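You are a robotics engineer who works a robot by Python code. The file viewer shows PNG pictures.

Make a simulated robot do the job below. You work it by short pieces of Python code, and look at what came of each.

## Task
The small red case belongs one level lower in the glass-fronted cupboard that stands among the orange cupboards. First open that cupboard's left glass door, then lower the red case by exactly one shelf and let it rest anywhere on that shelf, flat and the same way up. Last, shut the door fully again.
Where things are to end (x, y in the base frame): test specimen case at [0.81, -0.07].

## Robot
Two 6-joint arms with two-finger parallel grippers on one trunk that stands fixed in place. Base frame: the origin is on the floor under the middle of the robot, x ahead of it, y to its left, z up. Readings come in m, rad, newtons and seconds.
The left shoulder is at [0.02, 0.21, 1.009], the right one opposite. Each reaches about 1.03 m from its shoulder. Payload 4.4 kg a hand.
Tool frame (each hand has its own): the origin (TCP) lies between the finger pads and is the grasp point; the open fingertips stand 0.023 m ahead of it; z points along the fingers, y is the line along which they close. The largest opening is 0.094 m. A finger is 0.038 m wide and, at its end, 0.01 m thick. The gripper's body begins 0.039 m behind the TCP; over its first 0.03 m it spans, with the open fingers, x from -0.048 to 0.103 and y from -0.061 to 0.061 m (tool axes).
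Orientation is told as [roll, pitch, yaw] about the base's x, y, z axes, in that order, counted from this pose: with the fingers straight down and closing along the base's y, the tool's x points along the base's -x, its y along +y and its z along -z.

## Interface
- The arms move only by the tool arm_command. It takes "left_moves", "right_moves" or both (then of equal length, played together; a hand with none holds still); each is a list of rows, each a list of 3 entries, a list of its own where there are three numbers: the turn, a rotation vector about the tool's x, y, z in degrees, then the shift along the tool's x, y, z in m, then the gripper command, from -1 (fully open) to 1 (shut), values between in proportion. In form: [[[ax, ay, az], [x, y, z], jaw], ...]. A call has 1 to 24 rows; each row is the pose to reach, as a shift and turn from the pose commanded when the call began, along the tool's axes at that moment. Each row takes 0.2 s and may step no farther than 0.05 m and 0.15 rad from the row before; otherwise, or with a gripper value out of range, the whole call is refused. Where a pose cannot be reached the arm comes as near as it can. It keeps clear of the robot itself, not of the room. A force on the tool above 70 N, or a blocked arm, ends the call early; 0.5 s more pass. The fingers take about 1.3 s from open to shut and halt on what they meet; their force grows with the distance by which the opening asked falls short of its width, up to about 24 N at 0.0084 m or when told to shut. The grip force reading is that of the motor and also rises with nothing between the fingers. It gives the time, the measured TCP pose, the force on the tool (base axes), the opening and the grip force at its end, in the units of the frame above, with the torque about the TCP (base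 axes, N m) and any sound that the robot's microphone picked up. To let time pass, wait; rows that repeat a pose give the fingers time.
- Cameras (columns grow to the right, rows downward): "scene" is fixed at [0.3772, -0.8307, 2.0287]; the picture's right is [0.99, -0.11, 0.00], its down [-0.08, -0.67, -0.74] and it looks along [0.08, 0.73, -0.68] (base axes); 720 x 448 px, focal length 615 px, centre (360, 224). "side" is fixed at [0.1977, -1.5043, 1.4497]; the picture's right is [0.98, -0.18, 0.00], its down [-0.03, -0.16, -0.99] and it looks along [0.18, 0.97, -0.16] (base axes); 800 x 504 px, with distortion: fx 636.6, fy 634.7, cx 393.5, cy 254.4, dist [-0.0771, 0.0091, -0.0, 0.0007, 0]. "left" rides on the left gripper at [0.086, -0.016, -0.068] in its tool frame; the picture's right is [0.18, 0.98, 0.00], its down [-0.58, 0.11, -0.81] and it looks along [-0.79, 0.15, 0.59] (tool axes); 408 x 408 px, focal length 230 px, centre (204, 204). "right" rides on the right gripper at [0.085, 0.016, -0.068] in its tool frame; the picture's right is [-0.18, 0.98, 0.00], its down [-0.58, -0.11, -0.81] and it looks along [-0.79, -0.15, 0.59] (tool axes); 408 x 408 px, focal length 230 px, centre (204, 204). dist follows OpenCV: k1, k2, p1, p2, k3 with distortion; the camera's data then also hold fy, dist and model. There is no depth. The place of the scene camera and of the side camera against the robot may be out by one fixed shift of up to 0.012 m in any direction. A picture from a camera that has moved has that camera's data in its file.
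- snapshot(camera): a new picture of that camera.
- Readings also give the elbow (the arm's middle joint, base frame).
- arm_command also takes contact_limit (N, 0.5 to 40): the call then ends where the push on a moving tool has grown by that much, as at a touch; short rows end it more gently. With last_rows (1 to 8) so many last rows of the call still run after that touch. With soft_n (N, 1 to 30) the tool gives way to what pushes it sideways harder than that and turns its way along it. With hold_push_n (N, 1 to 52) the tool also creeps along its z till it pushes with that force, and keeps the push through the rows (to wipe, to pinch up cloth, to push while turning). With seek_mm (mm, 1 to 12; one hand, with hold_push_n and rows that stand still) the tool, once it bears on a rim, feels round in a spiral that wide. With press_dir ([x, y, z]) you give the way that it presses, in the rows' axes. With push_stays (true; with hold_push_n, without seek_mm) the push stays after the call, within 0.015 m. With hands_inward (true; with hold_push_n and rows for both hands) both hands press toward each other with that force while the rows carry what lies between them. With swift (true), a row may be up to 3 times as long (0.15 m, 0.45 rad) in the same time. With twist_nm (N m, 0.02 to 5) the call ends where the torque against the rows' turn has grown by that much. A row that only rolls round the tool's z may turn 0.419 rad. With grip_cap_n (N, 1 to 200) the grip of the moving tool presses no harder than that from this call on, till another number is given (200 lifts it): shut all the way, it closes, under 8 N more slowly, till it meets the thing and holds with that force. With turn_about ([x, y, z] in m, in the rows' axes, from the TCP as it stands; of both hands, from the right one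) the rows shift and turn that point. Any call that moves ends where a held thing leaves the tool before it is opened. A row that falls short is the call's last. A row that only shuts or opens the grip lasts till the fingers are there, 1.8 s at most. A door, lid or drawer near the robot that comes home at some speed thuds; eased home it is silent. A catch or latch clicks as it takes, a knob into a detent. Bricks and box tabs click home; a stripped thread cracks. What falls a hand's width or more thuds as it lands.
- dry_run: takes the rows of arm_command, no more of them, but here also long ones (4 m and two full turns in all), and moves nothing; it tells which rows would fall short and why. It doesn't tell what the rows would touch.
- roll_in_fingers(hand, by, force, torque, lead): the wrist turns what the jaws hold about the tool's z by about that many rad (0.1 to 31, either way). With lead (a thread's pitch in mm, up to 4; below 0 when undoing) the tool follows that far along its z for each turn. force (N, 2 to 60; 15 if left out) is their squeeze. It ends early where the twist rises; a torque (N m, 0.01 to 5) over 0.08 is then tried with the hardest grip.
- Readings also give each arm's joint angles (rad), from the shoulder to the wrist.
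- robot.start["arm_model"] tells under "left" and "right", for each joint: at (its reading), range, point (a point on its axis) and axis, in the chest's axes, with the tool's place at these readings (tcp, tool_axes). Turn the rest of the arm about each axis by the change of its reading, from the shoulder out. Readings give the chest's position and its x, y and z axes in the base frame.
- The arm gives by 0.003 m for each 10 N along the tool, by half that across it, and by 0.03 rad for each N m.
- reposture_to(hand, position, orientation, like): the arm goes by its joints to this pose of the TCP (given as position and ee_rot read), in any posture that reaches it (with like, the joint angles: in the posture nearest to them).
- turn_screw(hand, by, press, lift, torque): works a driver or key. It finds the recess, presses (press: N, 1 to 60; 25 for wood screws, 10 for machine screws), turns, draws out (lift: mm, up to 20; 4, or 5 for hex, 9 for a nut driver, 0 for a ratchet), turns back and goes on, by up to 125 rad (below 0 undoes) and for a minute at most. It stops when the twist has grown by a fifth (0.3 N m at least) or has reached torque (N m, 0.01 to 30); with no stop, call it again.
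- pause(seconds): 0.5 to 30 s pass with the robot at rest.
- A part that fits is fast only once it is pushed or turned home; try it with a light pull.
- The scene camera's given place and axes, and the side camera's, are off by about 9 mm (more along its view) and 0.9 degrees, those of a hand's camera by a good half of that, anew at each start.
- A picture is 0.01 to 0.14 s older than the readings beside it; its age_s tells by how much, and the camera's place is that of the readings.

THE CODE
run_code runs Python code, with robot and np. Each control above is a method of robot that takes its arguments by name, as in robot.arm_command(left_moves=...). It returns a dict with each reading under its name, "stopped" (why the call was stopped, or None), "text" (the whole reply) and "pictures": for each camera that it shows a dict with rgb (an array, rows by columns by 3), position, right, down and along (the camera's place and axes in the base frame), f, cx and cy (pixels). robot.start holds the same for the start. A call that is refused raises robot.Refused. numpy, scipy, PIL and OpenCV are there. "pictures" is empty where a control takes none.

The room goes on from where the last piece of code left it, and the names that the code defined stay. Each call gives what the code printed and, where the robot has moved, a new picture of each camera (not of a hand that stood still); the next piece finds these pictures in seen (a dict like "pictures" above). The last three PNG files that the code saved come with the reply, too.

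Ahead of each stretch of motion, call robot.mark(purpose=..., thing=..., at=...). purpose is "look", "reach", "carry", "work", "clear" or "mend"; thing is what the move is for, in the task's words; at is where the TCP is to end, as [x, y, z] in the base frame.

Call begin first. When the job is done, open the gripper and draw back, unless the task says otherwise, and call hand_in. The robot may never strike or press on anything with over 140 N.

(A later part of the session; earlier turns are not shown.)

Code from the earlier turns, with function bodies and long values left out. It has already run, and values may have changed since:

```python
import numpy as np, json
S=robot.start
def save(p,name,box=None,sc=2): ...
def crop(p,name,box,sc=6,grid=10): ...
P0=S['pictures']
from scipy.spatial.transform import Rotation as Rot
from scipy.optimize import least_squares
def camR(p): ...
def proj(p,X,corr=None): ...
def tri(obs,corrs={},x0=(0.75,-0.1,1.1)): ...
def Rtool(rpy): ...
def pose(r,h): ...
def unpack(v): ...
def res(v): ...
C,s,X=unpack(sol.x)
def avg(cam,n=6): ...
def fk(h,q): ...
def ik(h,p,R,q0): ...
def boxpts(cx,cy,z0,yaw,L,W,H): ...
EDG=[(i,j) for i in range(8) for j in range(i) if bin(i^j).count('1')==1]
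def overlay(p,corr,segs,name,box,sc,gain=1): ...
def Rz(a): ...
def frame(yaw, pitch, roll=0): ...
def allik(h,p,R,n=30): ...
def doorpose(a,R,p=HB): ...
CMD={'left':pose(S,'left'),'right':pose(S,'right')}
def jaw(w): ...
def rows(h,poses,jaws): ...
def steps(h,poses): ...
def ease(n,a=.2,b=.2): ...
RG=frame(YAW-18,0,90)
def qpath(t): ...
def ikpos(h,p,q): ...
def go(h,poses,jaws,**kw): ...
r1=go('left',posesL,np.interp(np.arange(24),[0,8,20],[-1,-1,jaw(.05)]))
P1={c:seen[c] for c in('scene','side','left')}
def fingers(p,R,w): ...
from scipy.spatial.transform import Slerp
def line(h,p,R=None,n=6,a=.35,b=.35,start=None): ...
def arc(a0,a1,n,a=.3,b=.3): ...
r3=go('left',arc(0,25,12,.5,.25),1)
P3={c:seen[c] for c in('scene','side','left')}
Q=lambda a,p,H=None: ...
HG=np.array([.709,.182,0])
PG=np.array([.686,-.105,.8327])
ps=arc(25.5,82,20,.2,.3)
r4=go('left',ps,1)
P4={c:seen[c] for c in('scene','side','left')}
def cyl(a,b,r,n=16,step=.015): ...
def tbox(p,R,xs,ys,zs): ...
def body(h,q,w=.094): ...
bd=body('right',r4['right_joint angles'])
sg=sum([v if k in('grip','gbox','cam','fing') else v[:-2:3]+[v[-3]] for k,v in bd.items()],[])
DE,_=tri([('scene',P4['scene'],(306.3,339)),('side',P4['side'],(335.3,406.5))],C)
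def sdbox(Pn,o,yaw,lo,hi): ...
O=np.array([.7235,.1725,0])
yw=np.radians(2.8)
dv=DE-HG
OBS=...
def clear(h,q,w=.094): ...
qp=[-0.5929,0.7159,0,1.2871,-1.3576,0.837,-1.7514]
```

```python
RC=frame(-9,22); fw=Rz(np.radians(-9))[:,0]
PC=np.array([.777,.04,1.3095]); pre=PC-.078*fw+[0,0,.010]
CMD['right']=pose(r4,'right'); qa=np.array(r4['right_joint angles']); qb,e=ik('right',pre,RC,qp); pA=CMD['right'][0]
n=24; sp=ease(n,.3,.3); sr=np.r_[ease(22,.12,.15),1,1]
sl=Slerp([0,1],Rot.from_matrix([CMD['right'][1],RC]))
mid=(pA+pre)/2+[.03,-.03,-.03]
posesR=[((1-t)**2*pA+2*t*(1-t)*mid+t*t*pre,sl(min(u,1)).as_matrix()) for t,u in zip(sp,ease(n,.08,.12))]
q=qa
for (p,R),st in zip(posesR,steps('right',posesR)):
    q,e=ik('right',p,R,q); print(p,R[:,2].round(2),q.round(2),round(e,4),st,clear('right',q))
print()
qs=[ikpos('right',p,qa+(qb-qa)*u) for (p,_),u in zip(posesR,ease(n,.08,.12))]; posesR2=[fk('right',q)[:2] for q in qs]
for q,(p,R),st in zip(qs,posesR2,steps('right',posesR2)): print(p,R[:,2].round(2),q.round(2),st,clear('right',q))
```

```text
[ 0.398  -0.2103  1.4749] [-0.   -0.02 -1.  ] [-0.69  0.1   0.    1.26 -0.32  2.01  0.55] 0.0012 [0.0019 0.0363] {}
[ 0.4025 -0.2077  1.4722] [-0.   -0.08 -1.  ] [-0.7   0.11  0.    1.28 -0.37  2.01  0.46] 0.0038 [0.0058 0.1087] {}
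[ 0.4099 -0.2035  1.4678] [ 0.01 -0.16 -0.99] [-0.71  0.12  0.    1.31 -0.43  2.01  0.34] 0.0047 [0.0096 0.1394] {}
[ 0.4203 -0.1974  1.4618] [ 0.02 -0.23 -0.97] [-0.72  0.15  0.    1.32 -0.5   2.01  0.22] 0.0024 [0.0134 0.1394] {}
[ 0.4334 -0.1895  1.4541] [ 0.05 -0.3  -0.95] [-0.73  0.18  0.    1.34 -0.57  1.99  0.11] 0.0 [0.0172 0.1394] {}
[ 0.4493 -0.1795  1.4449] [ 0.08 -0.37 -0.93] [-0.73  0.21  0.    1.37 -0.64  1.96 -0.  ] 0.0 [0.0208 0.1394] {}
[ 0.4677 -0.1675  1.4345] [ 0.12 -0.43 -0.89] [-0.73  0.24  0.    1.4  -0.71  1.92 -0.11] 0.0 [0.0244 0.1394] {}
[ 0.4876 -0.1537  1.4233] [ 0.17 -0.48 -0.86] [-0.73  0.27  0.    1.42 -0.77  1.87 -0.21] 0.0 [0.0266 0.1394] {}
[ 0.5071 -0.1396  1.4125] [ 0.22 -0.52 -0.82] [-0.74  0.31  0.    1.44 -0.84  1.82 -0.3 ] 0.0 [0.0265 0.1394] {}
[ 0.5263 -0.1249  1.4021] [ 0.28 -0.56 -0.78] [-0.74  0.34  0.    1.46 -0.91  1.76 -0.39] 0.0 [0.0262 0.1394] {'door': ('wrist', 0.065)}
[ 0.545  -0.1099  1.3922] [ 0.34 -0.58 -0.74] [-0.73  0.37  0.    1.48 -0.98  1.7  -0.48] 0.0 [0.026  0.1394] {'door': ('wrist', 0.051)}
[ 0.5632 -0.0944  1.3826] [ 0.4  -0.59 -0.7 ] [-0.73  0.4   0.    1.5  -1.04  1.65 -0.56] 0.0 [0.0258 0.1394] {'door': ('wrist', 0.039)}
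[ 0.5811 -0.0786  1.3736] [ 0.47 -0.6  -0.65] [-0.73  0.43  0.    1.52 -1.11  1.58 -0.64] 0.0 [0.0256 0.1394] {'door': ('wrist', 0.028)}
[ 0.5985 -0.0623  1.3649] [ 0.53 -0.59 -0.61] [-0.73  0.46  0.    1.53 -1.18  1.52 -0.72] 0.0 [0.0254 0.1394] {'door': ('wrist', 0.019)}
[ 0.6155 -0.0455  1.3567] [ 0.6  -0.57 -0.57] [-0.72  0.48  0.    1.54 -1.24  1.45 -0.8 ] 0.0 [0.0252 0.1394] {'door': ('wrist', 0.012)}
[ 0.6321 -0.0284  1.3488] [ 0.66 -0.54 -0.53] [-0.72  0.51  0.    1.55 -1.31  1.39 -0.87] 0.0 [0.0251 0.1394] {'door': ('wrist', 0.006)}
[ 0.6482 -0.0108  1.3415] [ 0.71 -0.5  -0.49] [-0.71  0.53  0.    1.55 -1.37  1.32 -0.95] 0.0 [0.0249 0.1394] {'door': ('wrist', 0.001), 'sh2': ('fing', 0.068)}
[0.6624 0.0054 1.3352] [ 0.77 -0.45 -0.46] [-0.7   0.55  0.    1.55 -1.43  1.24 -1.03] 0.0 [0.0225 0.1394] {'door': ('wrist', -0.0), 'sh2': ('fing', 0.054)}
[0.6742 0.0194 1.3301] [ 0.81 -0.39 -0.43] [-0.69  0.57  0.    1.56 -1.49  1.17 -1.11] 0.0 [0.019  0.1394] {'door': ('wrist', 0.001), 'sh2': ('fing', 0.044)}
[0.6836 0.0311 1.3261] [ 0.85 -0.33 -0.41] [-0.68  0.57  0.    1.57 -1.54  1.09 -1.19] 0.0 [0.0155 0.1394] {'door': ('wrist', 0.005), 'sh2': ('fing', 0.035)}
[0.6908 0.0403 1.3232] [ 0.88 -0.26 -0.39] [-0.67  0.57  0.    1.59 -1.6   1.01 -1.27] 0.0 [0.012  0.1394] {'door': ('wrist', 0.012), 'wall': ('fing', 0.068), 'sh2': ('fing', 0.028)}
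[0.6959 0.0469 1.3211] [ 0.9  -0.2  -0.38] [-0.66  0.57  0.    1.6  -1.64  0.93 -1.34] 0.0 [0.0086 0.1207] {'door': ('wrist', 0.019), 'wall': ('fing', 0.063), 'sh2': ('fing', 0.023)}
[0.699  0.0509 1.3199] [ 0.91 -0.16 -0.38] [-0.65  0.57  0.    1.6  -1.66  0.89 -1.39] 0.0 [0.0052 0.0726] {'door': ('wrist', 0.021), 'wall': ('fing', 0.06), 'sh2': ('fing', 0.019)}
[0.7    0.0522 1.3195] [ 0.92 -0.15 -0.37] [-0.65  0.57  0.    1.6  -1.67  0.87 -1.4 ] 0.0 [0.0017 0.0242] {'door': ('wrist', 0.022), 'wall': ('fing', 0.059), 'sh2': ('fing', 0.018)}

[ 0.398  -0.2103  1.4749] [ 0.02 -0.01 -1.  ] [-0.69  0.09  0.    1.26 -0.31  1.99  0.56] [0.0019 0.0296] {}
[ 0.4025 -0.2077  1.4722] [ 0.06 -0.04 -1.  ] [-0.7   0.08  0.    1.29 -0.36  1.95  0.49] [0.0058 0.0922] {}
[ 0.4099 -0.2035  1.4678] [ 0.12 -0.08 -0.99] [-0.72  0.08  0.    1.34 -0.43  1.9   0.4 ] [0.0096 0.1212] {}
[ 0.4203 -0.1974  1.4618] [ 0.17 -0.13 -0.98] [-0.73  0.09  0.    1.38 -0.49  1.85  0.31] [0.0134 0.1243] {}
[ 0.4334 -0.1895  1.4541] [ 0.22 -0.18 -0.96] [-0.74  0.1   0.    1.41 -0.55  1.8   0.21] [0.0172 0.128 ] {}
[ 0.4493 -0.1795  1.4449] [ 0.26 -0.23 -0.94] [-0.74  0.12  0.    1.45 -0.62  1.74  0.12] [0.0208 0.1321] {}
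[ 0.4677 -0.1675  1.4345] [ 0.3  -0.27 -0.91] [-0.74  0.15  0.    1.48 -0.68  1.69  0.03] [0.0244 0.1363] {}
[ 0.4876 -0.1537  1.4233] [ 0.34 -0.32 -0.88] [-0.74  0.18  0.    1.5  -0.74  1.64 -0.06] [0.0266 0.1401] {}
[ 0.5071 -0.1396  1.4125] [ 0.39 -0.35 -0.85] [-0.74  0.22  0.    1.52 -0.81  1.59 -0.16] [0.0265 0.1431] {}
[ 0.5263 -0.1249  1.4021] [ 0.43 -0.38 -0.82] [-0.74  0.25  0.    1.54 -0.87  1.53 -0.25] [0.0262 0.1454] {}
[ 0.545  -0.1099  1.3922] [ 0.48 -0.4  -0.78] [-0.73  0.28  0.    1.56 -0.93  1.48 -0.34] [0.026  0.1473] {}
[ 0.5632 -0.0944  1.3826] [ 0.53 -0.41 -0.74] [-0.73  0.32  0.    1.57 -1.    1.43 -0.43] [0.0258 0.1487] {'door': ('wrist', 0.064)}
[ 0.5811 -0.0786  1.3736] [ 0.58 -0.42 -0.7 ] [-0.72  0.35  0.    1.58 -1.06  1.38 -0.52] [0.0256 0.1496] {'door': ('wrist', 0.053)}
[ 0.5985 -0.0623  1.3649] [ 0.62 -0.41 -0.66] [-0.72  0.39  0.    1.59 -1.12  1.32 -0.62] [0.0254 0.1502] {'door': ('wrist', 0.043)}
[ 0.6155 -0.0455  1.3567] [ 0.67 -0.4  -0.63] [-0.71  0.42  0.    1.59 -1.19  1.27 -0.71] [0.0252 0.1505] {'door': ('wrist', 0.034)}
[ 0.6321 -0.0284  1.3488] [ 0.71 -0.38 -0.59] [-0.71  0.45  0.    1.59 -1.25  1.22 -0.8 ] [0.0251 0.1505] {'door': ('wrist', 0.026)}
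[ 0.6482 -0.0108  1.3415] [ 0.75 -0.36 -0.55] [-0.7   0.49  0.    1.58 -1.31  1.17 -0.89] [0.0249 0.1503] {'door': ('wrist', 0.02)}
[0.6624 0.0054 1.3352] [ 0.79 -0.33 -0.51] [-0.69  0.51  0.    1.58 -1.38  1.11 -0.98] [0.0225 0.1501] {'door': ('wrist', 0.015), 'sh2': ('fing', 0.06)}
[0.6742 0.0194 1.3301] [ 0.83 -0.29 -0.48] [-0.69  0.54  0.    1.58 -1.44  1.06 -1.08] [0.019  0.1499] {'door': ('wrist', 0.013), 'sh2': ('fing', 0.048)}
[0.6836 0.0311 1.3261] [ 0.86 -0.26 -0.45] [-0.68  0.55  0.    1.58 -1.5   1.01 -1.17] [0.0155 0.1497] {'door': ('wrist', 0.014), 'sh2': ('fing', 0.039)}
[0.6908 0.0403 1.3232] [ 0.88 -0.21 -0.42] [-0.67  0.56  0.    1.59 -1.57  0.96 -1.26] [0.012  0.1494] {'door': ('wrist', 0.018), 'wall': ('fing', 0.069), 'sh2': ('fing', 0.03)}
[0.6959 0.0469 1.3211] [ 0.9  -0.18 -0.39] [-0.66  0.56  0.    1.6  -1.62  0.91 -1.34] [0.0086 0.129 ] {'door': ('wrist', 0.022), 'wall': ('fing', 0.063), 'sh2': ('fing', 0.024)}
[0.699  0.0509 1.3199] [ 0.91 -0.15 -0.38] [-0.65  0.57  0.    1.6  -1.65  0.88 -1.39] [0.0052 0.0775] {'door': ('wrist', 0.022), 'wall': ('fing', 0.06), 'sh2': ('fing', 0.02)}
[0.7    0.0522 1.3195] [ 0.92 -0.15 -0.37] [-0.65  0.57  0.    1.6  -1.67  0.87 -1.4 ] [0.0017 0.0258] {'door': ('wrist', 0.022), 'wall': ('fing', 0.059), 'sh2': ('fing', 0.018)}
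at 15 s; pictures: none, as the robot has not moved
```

```python
def qpathR(u):
    t=u*u*(3-2*u)*.6+.4*u; mid=(pA+pre)/2+[.04,-.07,-.04]; p=(1-t)**2*pA+2*t*(1-t)*mid+t*t*pre
    q=qa+(qb-qa)*u; l=u+.55*u*(1-u); q[4]=qa[4]+(qb[4]-qa[4])*u; q[5]=qa[5]+(qb[5]-qa[5])*l
    return ikpos('right',p,q)
U=np.linspace(0,1,61); Rs=[fk('right',qpathR(u))[1] for u in U]; L=np.r_[0,np.cumsum([Rot.from_matrix(a.T@b).magnitude() for a,b in zip(Rs,Rs[1:])])]
qs=[qpathR(u) for u in np.interp(ease(24,.08,.13)*L[-1],L,U)]; posesR=[fk('right',q)[:2] for q in qs]
for q,(p,R),st in zip(qs,posesR,steps('right',posesR)): print(p,R[:,2].round(2),q.round(2),st,clear('right',q))
print(robot.dry_run(right_moves=rows('right',posesR,-1))['text'])
```

```text
[ 0.3988 -0.2103  1.4744] [ 0.03 -0.01 -1.  ] [-0.69  0.09  0.    1.27 -0.32  1.98  0.56] [0.0028 0.0375] {}
[ 0.4074 -0.2075  1.4691] [ 0.09 -0.03 -0.99] [-0.7   0.08  0.    1.31 -0.38  1.91  0.47] [0.0104 0.1134] {}
[ 0.4211 -0.2025  1.4608] [ 0.17 -0.08 -0.98] [-0.71  0.07  0.    1.37 -0.45  1.82  0.36] [0.0168 0.1455] {}
[ 0.4371 -0.1961  1.4512] [ 0.24 -0.12 -0.96] [-0.71  0.08  0.    1.42 -0.52  1.74  0.26] [0.0197 0.1455] {}
[ 0.4545 -0.1884  1.4408] [ 0.3  -0.16 -0.94] [-0.71  0.09  0.    1.47 -0.59  1.66  0.16] [0.0217 0.1455] {}
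[ 0.4728 -0.1794  1.4301] [ 0.35 -0.2  -0.91] [-0.71  0.11  0.    1.51 -0.66  1.59  0.06] [0.023  0.1456] {}
[ 0.4914 -0.1692  1.4194] [ 0.4  -0.23 -0.88] [-0.71  0.13  0.    1.55 -0.72  1.52 -0.03] [0.0238 0.1456] {}
[ 0.5102 -0.1579  1.4089] [ 0.45 -0.26 -0.85] [-0.7   0.16  0.    1.57 -0.79  1.46 -0.12] [0.0243 0.1456] {}
[ 0.5287 -0.1454  1.3986] [ 0.49 -0.29 -0.82] [-0.7   0.19  0.    1.6  -0.85  1.4  -0.21] [0.0246 0.1456] {}
[ 0.5469 -0.1319  1.3888] [ 0.53 -0.3  -0.79] [-0.69  0.22  0.    1.62 -0.91  1.35 -0.3 ] [0.0247 0.1456] {}
[ 0.5647 -0.1175  1.3795] [ 0.58 -0.31 -0.76] [-0.69  0.25  0.    1.63 -0.97  1.29 -0.39] [0.0247 0.1456] {}
[ 0.5818 -0.1022  1.3707] [ 0.61 -0.32 -0.72] [-0.68  0.29  0.    1.64 -1.03  1.25 -0.48] [0.0246 0.1456] {}
[ 0.5982 -0.0862  1.3626] [ 0.65 -0.32 -0.69] [-0.68  0.32  0.    1.64 -1.09  1.2  -0.57] [0.0243 0.1456] {}
[ 0.6138 -0.0697  1.3551] [ 0.69 -0.31 -0.65] [-0.68  0.36  0.    1.64 -1.15  1.16 -0.65] [0.0239 0.1456] {'door': ('wrist', 0.069)}
[ 0.6285 -0.0528  1.3483] [ 0.72 -0.3  -0.62] [-0.67  0.39  0.    1.64 -1.21  1.11 -0.74] [0.0234 0.1456] {'door': ('wrist', 0.06)}
[ 0.6422 -0.0359  1.3422] [ 0.76 -0.29 -0.59] [-0.67  0.42  0.    1.63 -1.27  1.07 -0.83] [0.0226 0.1456] {'door': ('wrist', 0.052)}
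[ 0.6548 -0.0191  1.3368] [ 0.79 -0.27 -0.55] [-0.67  0.45  0.    1.63 -1.33  1.04 -0.91] [0.0217 0.1456] {'door': ('wrist', 0.044), 'sh2': ('fing', 0.07)}
[ 0.6662 -0.0028  1.3321] [ 0.82 -0.25 -0.52] [-0.67  0.48  0.    1.62 -1.39  1.   -1.  ] [0.0204 0.1456] {'door': ('wrist', 0.037), 'sh2': ('fing', 0.058)}
[0.6763 0.0125 1.3281] [ 0.84 -0.23 -0.49] [-0.66  0.51  0.    1.61 -1.45  0.97 -1.09] [0.0188 0.1456] {'door': ('wrist', 0.032), 'sh2': ('fing', 0.048)}
[0.685  0.0265 1.3248] [ 0.87 -0.2  -0.45] [-0.66  0.53  0.    1.61 -1.51  0.94 -1.18] [0.0168 0.1456] {'door': ('wrist', 0.028), 'sh2': ('fing', 0.038)}
[0.6923 0.0387 1.3222] [ 0.89 -0.18 -0.42] [-0.66  0.55  0.    1.6  -1.58  0.91 -1.27] [0.0144 0.1452] {'door': ('wrist', 0.026), 'sh2': ('fing', 0.029)}
[0.697  0.0469 1.3205] [ 0.9  -0.16 -0.39] [-0.65  0.56  0.    1.6  -1.63  0.89 -1.35] [0.0096 0.1167] {'door': ('wrist', 0.026), 'wall': ('fing', 0.063), 'sh2': ('fing', 0.023)}
[0.6993 0.051  1.3197] [ 0.91 -0.15 -0.38] [-0.65  0.56  0.    1.6  -1.66  0.88 -1.39] [0.0048 0.07  ] {'door': ('wrist', 0.023), 'wall': ('fing', 0.059), 'sh2': ('fing', 0.019)}
[0.7    0.0522 1.3195] [ 0.92 -0.15 -0.37] [-0.65  0.57  0.    1.6  -1.67  0.87 -1.4 ] [0.0014 0.0233] {'door': ('wrist', 0.022), 'wall': ('fing', 0.059), 'sh2': ('fing', 0.018)}
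every row is in reach
at 15 s; pictures: scene, side
```

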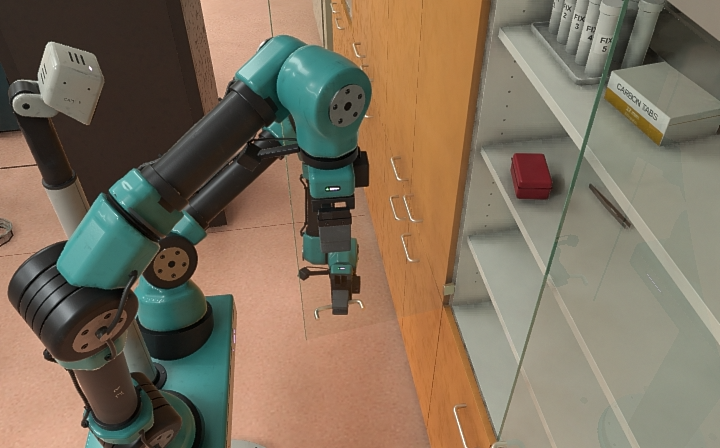

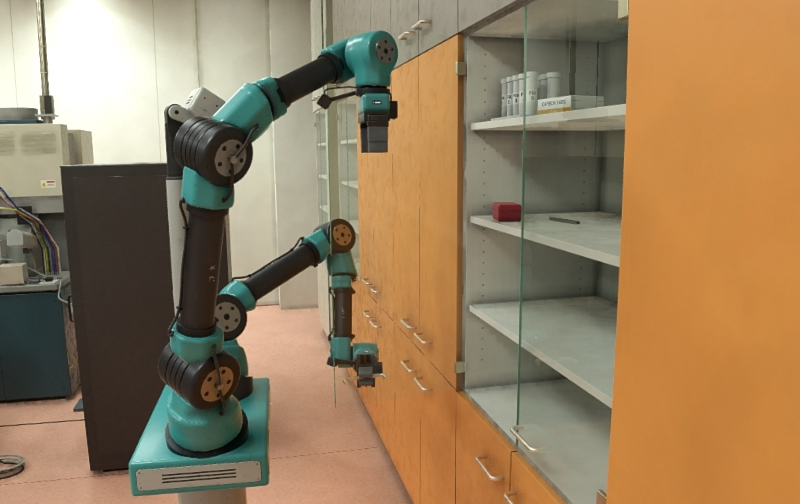

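```python
A4={c:avg(c,5) for c in('scene','side')}
robot.mark(purpose='reach',thing='small red case',at=PC.tolist())
r5=go('right',posesR,-1)
```

```text
t 20.1 stopped None pos [0.6975 0.0519 1.3203] err [-0.0025 -0.0003  0.0008] [0.2  0.02 0.05]
 F [0.4, -0.1, -1.2] T [0.01, 0.0, 0.01] open 0.0938 0.0 q [-0.648, 0.562, 0.0, 1.609, -1.667, 0.874, -1.398]
  ["right joints allow a turn about the tool's z of: [4.363, -1.571]"]
at 20 s; pictures: scene, right, side
```

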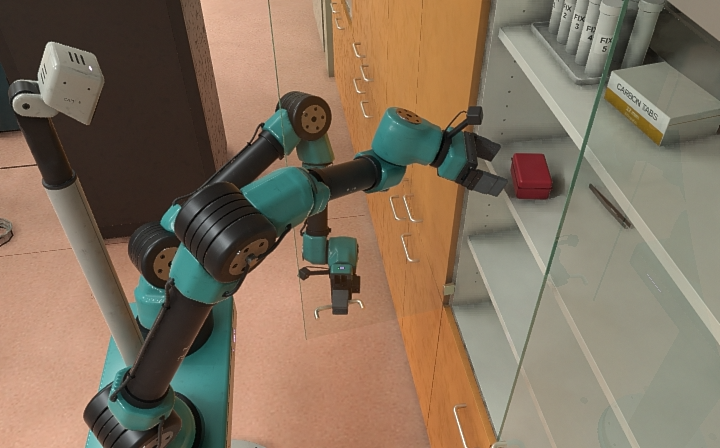

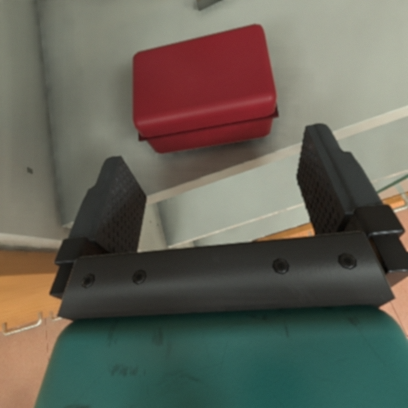

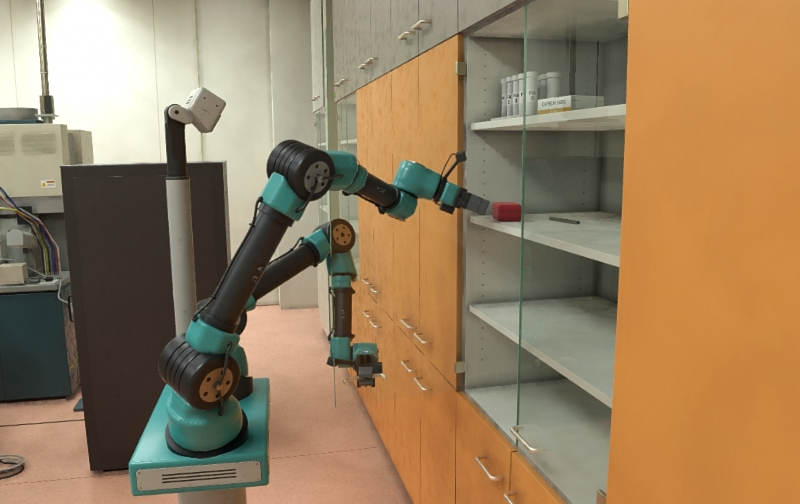

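```python
A5={c:avg(c,5) for c in('scene','side','right')}
p5,R5=pose(r5,'right')
B=boxpts(.7775,.040,1.2765,np.radians(-9),.088,.058,.043); Bs=boxpts(.7775,.040,1.2765,np.radians(-9),.088,.058,.030)
sg=[B[[i,j]] for i,j in EDG]+[Bs[[1,3,7,5,1]]]+fingers(p5,R5,.0938)+[[O+[0,0,1.2755]+Rz(yw)@[0,-s_,0] for s_ in np.linspace(0,.3,5)]]
overlay(A5['right'],C['right'],sg,'a.png',(90,0,350,220),5,1.3)
overlay(A5['scene'],C['scene'],sg,'b.png',(465,125,565,210),11,1.6)
overlay(A5['side'],C['side'],sg,'c.png',(455,180,535,235),14,1.6)
```

```text
at 20 s; pictures: a.png, b.png, c.png
```

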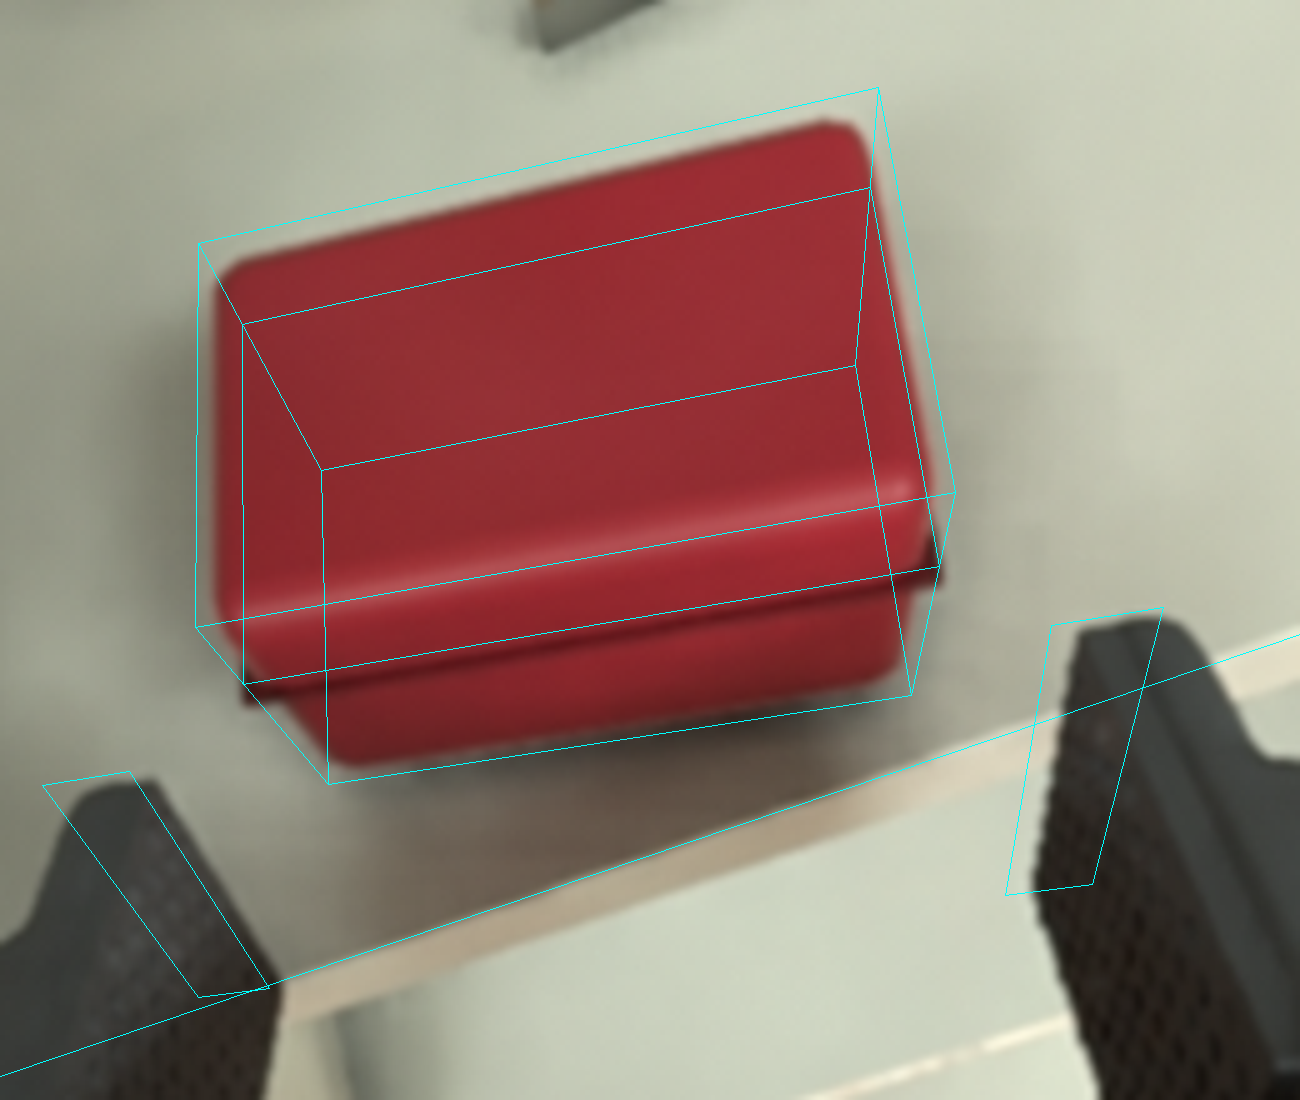

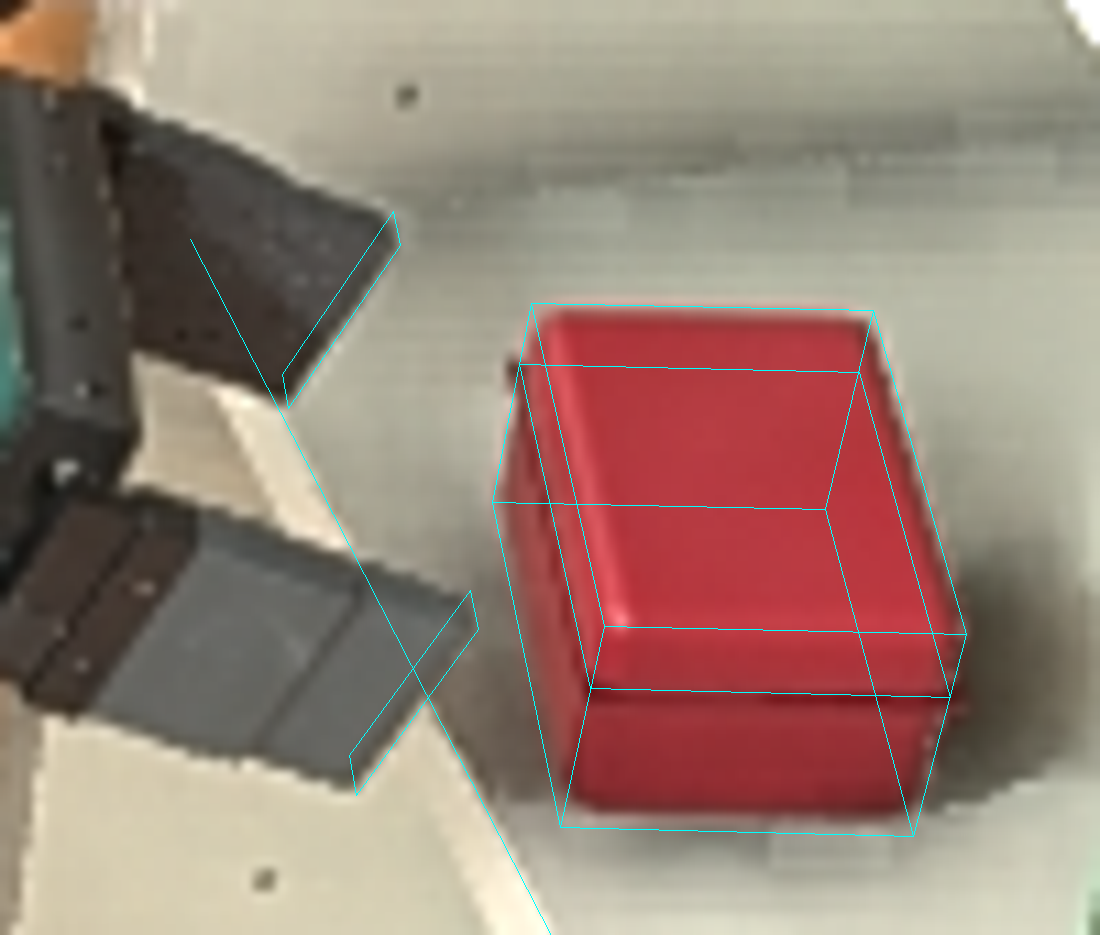

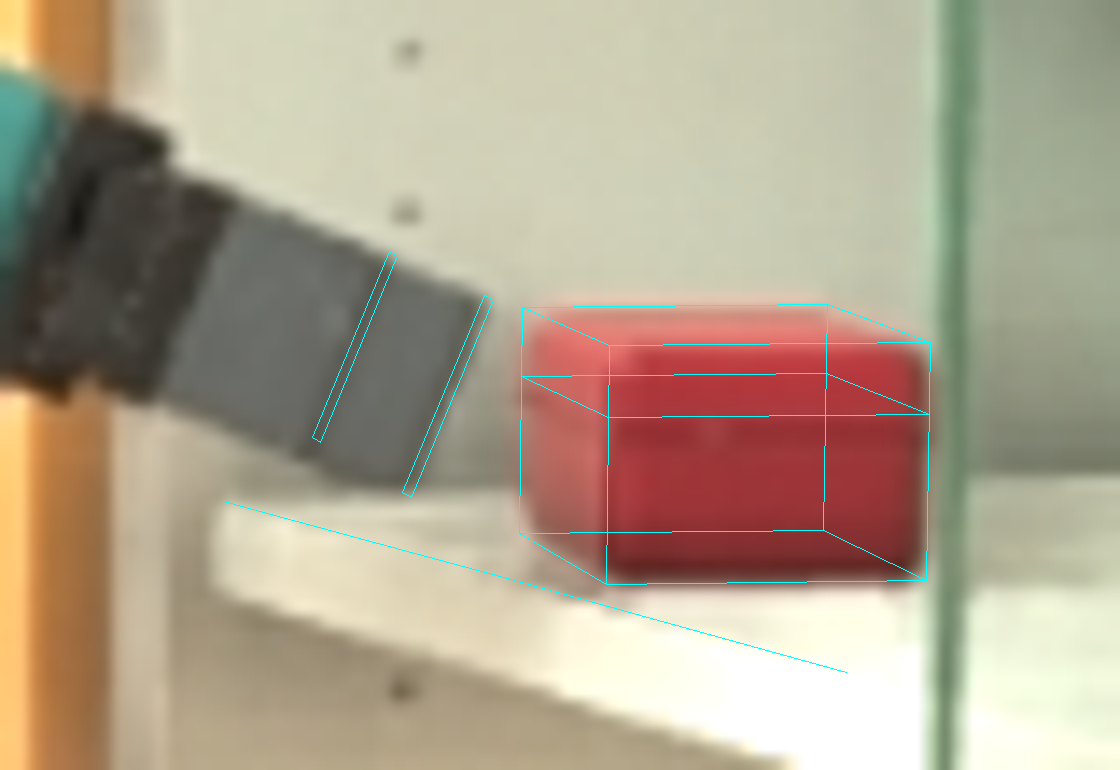

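```python
def mount(p,P,R): return R.T@(np.array(p['position'])-P), camR(p)@R
for nm,p,PR in(('r0',P0['right'],pose(S,'right')),('r5 snap',A5['right'],(p5,R5)),('r5 seen',seen['right'],(p5,R5)),('l0',P0['left'],pose(S,'left')),('l1',P1['left'],pose(r1,'left')),('l3',P3['left'],pose(r3,'left')),('l4',P4['left'],pose(r4,'left'))):
    t,Rm=mount(p,*PR); print(nm,t,Rm.ravel())
sn=robot.snapshot(camera='right'); print(sn['text'])
crop(A5['right'],'a.png',(120,10,290,165),7)
crop(A5['right'],'b.png',(80,140,170,250),9)
crop(A5['right'],'c.png',(285,115,375,225),9)
```

```text
r0 [ 0.0864  0.0137 -0.0695] [-0.1855  0.9826 -0.0004 -0.5825 -0.1103 -0.8053 -0.7914 -0.1492  0.5928]
r5 snap [ 0.0861  0.0159 -0.0694] [-0.1844  0.9829 -0.002  -0.5813 -0.1107 -0.8061 -0.7925 -0.1475  0.5917]
r5 seen [ 0.0861  0.0159 -0.0694] [-0.1844  0.9829 -0.002  -0.5813 -0.1107 -0.8061 -0.7925 -0.1475  0.5917]
l0 [ 0.0844 -0.0164 -0.0692] [ 0.1839  0.9829  0.0012 -0.5819  0.1099 -0.8058 -0.7922  0.1475  0.5922]
l1 [ 0.0856 -0.0157 -0.0686] [ 0.1837  0.983  -0.0007 -0.5801  0.1078 -0.8074 -0.7936  0.1488  0.59  ]
l3 [ 0.0852 -0.016  -0.0696] [ 0.1846  0.9828  0.0039 -0.5815  0.1124 -0.8057 -0.7923  0.1465  0.5923]
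l4 [ 0.0862 -0.0156 -0.0704] [ 0.185   0.9827 -0.0015 -0.5808  0.1081 -0.8069 -0.7928  0.1501  0.5907]
taken
at 20 s; pictures: a.png, b.png, c.png
```

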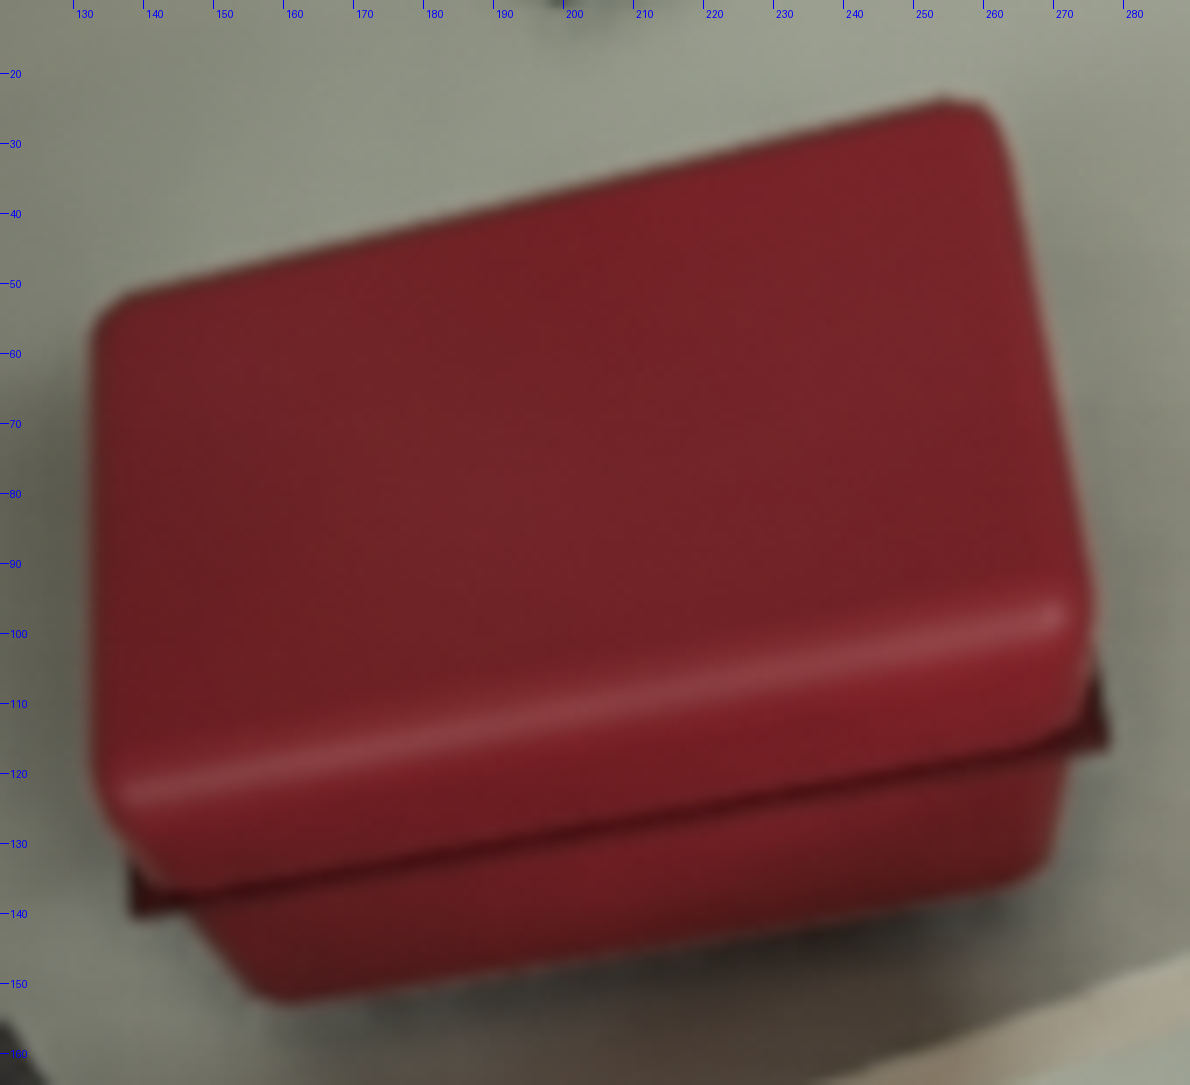

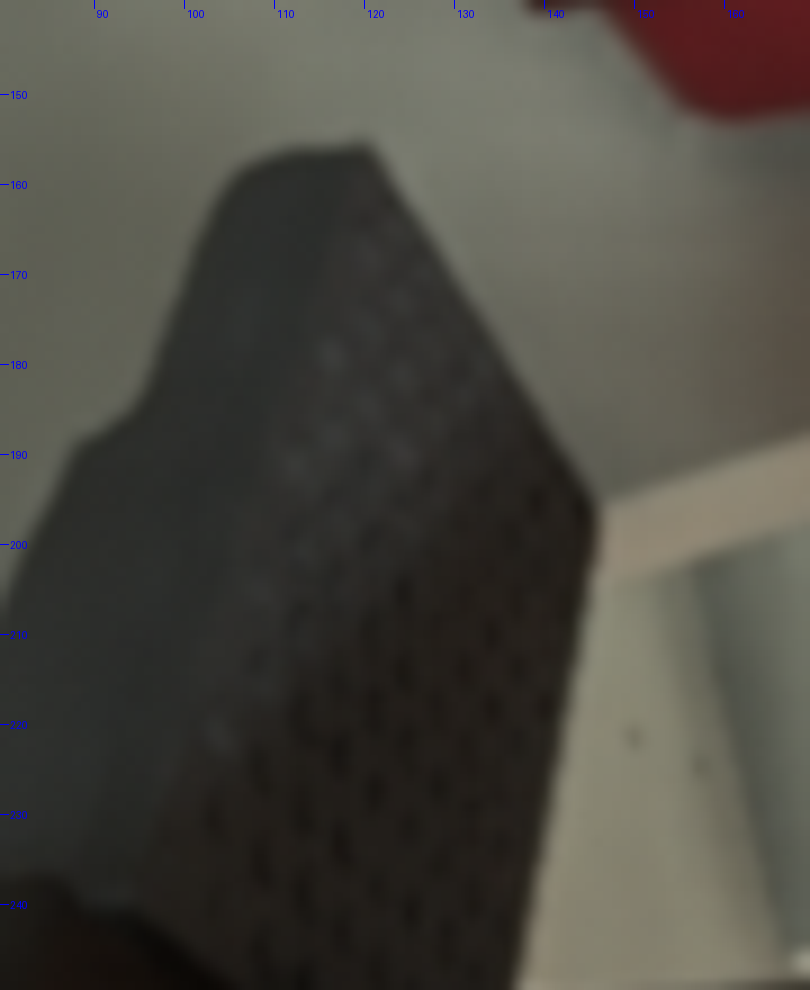

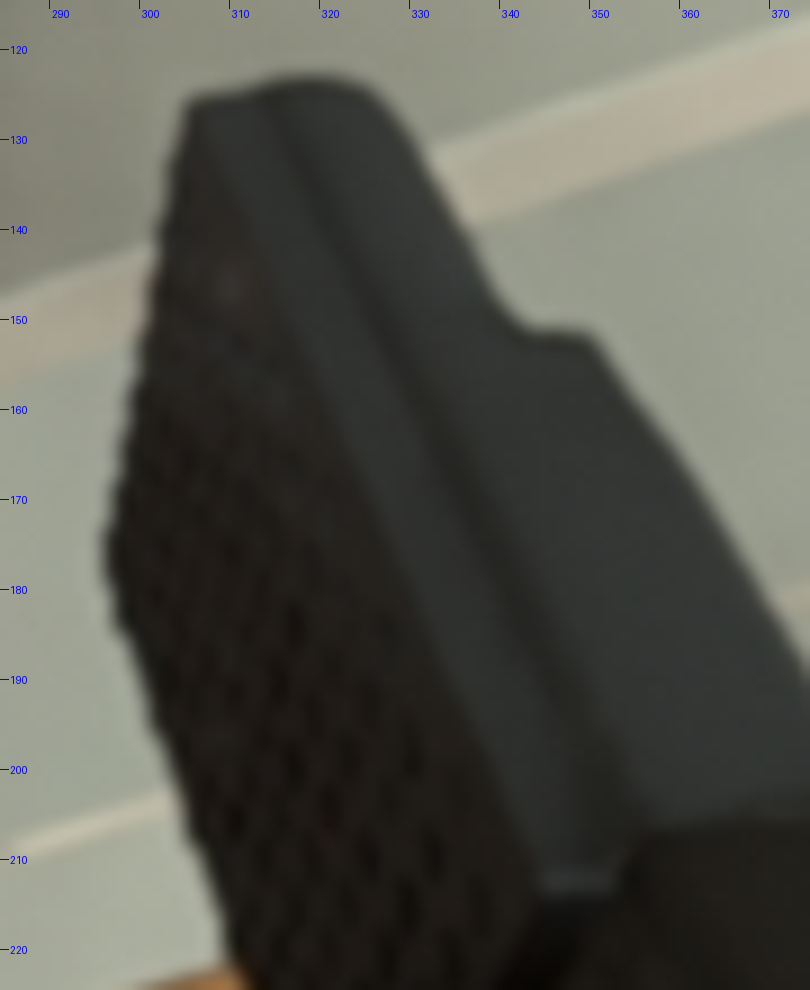

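```python
tm,Rm=mount(P0['right'],*pose(S,'right'))
def handcam(pic,P,R):
    p=dict(pic); p['position']=P+R@tm; M=Rm@R.T; p['right'],p['down'],p['along']=M; return p
H5=handcam(A5['right'],p5,R5)
def ray(p,uv,corr):
    d=np.array([(uv[0]+.5-p['cx'])/p['f'],(uv[1]+.5-p['cy'])/p['f'],1]); R=camR(p)
    d=R.T@Rot.from_rotvec(corr[:3]).inv().apply(d); return np.array(p['position'])+R.T@corr[3:],d/np.linalg.norm(d)
def res2(v):
    cx,cy,z0,ya,L,W,H,hs,rr=v[:9]; cr=C['right']+v[9:15]; Rc=Rz(ya); w=lambda x,y,z: np.array([cx,cy,z0])+Rc@[x,y,z]; r=[]
    e=.0003
    r+=list((proj(H5,w(-W/2-e,L/2+e,hs),cr)[0]-(138,139.4))/.5)+list((proj(H5,w(-W/2-e,-L/2-e,hs),cr)[0]-(278.2,115.3))/.5)
    for pt,uv in(((-1,1),(511,157.4)),((-1,-1),(517.9,187.4)),((1,-1),(552,188.2))): r+=list((proj(A5['scene'],w(pt[0]*W/2,pt[1]*L/2,hs),C['scene'])[0]+v[15:17]-uv)/.5)
    for pt,uv in(((-1,1),(491.8,208)),((-1,-1),(498.3,210.3))): r+=list((proj(A5['side'],w(pt[0]*W/2,pt[1]*L/2,hs),C['side'])[0]+v[17:19]-uv)/.5)
    r.append((proj(A5['side'],w(0,-L/2+rr,0),C['side'])[0,1]+v[18]-221.2)/.4); r.append((proj(A5['side'],w(0,L/2-rr,H),C['side'])[0,1]+v[18]-201.4)/.4)
    for P_,D,uvs in((w(W/2-rr,0,H-rr),Rc[:,1],[(140,50.6),(250,24.3)]),(w(0,L/2-rr,H-rr),Rc[:,0],[(132.2,60),(132.2,115)]),(w(0,-L/2+rr,H-rr),Rc[:,0],[(265.4,40),(274.5,85)]),(w(-W/2+rr,0,rr),Rc[:,1],[(170,151.9),(260,136.8)])):
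        for uv in uvs:
            o,d=ray(H5,uv,cr); nrm=np.cross(d,D); r.append((abs((o-P_)@nrm)/np.linalg.norm(nrm)-rr)/.0003)
    for (sx,sy),u in zip([(1,-1),(-1,-1),(1,1),(-1,1)],[(120.3,155),(146.5,196.5),(305,125.3),(295.7,177)]): r+=list((proj(H5,p5+R5@[sx*.0185,sy*.0469,.023],cr)[0]-u)/.7)
    r+=list(v[9:12]/.005)+list(v[12:15]/.001)+list((v[15:19]-[-.5,0,-.5,-.2])/.5)+[(rr-.004)/.001]
    return np.array(r)
s2=least_squares(res2,np.r_[.778,.04,1.276,-.157,.088,.058,.043,.028,.004,np.zeros(10)]); v=s2.x
print(v[:9],np.degrees(v[3]),np.sqrt(np.diag(np.linalg.inv(s2.jac.T@s2.jac)))[:9]); print(s2.fun.round(1))
cc=np.array([v[0],v[1],v[2]+.033]); print('in tool',R5.T@(cc-p5),'case y axis in tool',R5.T@Rz(v[3])[:,1])
print(fk('right',r5['right_joint angles'])[0],p5)
```

```text
[ 0.7804  0.0428  1.2754 -0.1498  0.0896  0.0611  0.0415  0.0278  0.0058] -8.58448138866587 [0.0007 0.0003 0.0011 0.0044 0.0006 0.0007 0.0012 0.0007 0.0008]
[ 0.7  0.3 -1.5 -0.6 -0.1  0.4 -0.1  0.2  0.2 -0.1 -0.4 -1.5 -0.3  0.1 -0.7  1.9 -0.1  0.3 -0.5 -0.1 -0.9 -0.5  0.1 -0.5  0.2 -0.7  0.6  0.6  0.1 -0.5 -0.8
  1.1  0.1  0.1 -0.5 -0.  -0.   0.3 -0.1 -0.5  0.7 -0.1  1.8]
in tool [ 0.0202 -0.0039  0.0817] case y axis in tool [-0.0055 -1.     -0.0047]
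[0.6982 0.0519 1.3201] [0.6975 0.0519 1.3203]
at 20 s; pictures: none, as the robot has not moved
```

```python
CMD['right']=(p5,R5); crR=C['right']+v[9:15]; CASE=v[:9].copy()
RC=frame(np.degrees(v[3]),22); fw=Rz(v[3])[:,0]; PC=np.array([v[0],v[1],v[2]+.033])-.002*fw
robot.mark(purpose='reach',thing='small red case',at=PC.tolist())
r6=go('right',line('right',PC-.061*fw+[0,0,.004],RC,4),-1)
A6={c:avg(c,4) for c in('side','right')}
p6,R6=CMD['right']; H6=handcam(A6['right'],p6,R6)
Bs=boxpts(*CASE[:6],CASE[7]); 
# planes swept by the pads, at the seam's height
lat=Rz(v[3])[:,1]; base=np.array([p6[0],p6[1],CASE[2]+CASE[7]])
sg=[Bs[[1,3,7,5,1]]]+fingers(p6,R6,.0938)+[[base+s_*.0469*lat+t*fw for t in(.02,.1)] for s_ in(-1,1)]
overlay(H6,crR,sg,'a.png',(90,30,350,230),5,1.5)
overlay(A6['side'],C['side'],sg[:3],'c.png',(455,180,535,235),14,1.6)
```

```text
t 21.4 stopped None pos [0.7191 0.0518 1.3116] err [ 0.0009 -0.0004 -0.0008] [-0.36  0.04  0.08]
 F [-0.4, -0.5, -1.1] T [0.02, 0.02, 0.02] open 0.0938 0.1 q [-0.623, 0.6, 0.0, 1.56, -1.674, 0.85, -1.421]
  ["right joints allow a turn about the tool's z of: [4.363, -1.571]"]
at 21 s; pictures: scene, right, side, a.png, c.png
```

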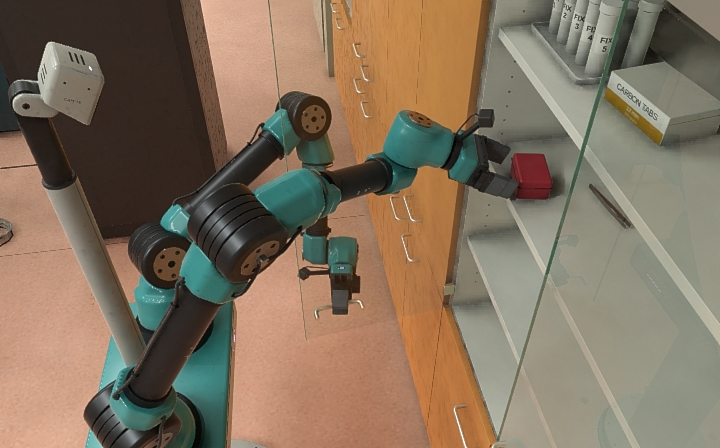

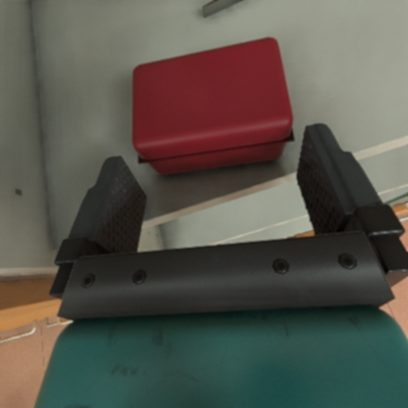

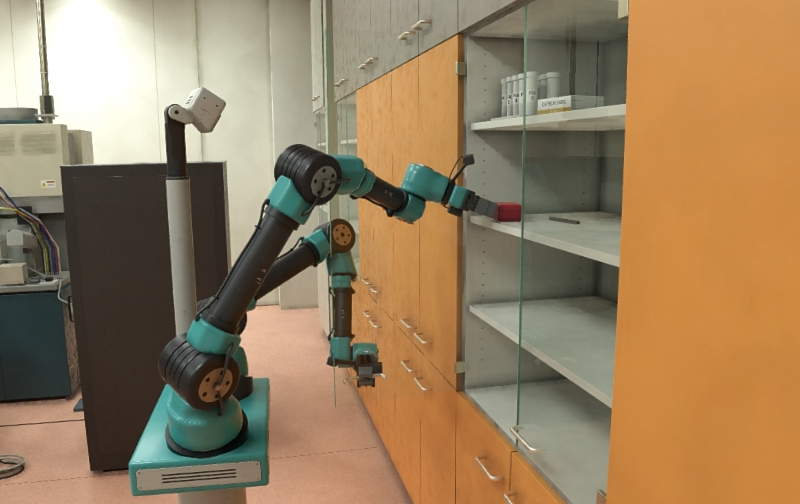

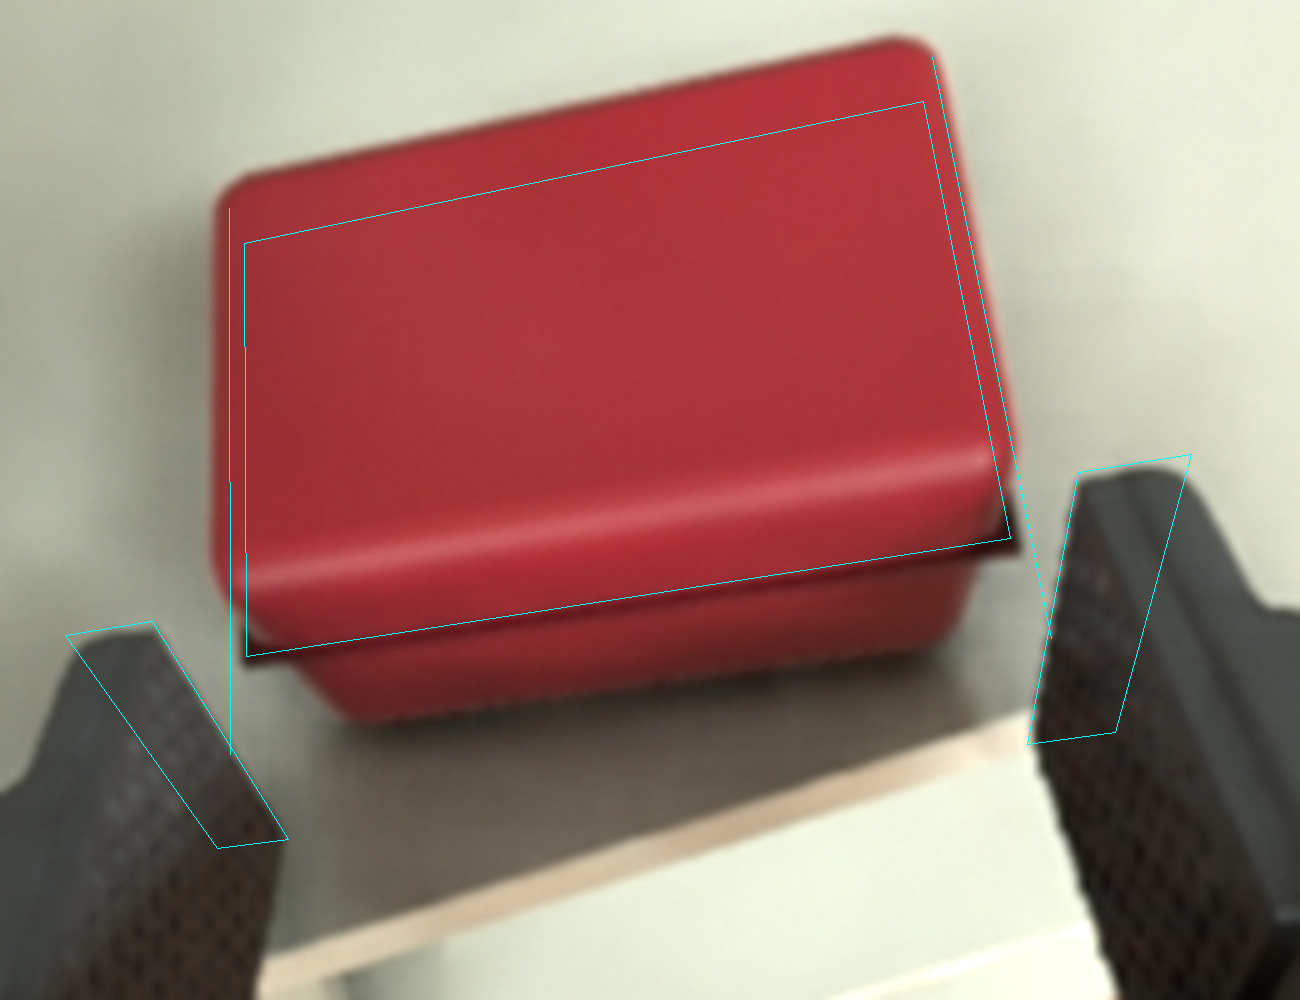

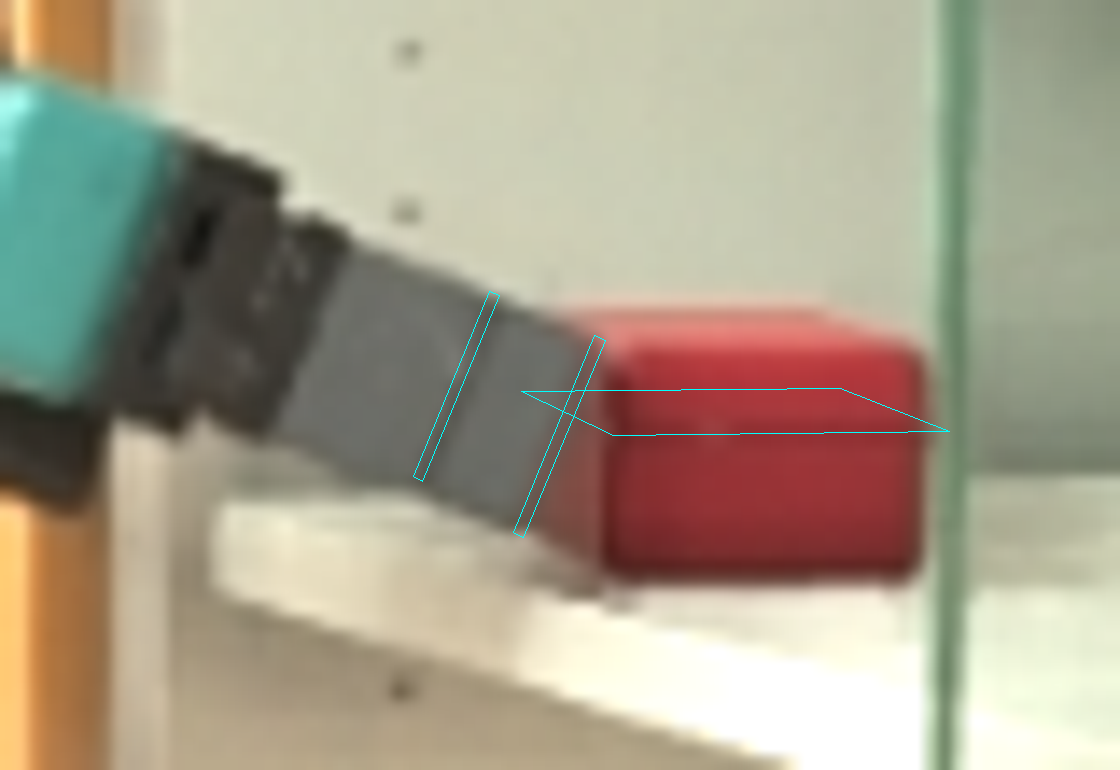

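```python
PC2=PC-.001*fw+[0,0,.0015]
robot.mark(purpose='reach',thing='small red case',at=PC2.tolist())
r7=go('right',line('right',PC2,RC,9,.3,.35),-1)
p7,R7=CMD['right']; H7=handcam(avg('right',2),p7,R7)
Bt=boxpts(*CASE[:7])
overlay(H7,crR,[Bs[[1,3,7,5,1]],Bt[[1,3,7,5,1]]],'a.png',(70,60,370,270),4,1.5)
```

```text
t 23.5 stopped None pos [0.7792 0.0425 1.3089] err [ 0.0017 -0.0008 -0.001 ] [-0.34  0.04 -0.09]
 F [0.0, 0.6, 0.6] T [0.01, 0.01, 0.01] open 0.0938 0.0 q [-0.569, 0.702, 0.0, 1.374, -1.627, 0.796, -1.531]
  ["right joints allow a turn about the tool's z of: [4.538, -1.396]"]
at 24 s; pictures: scene, right, side, a.png
```

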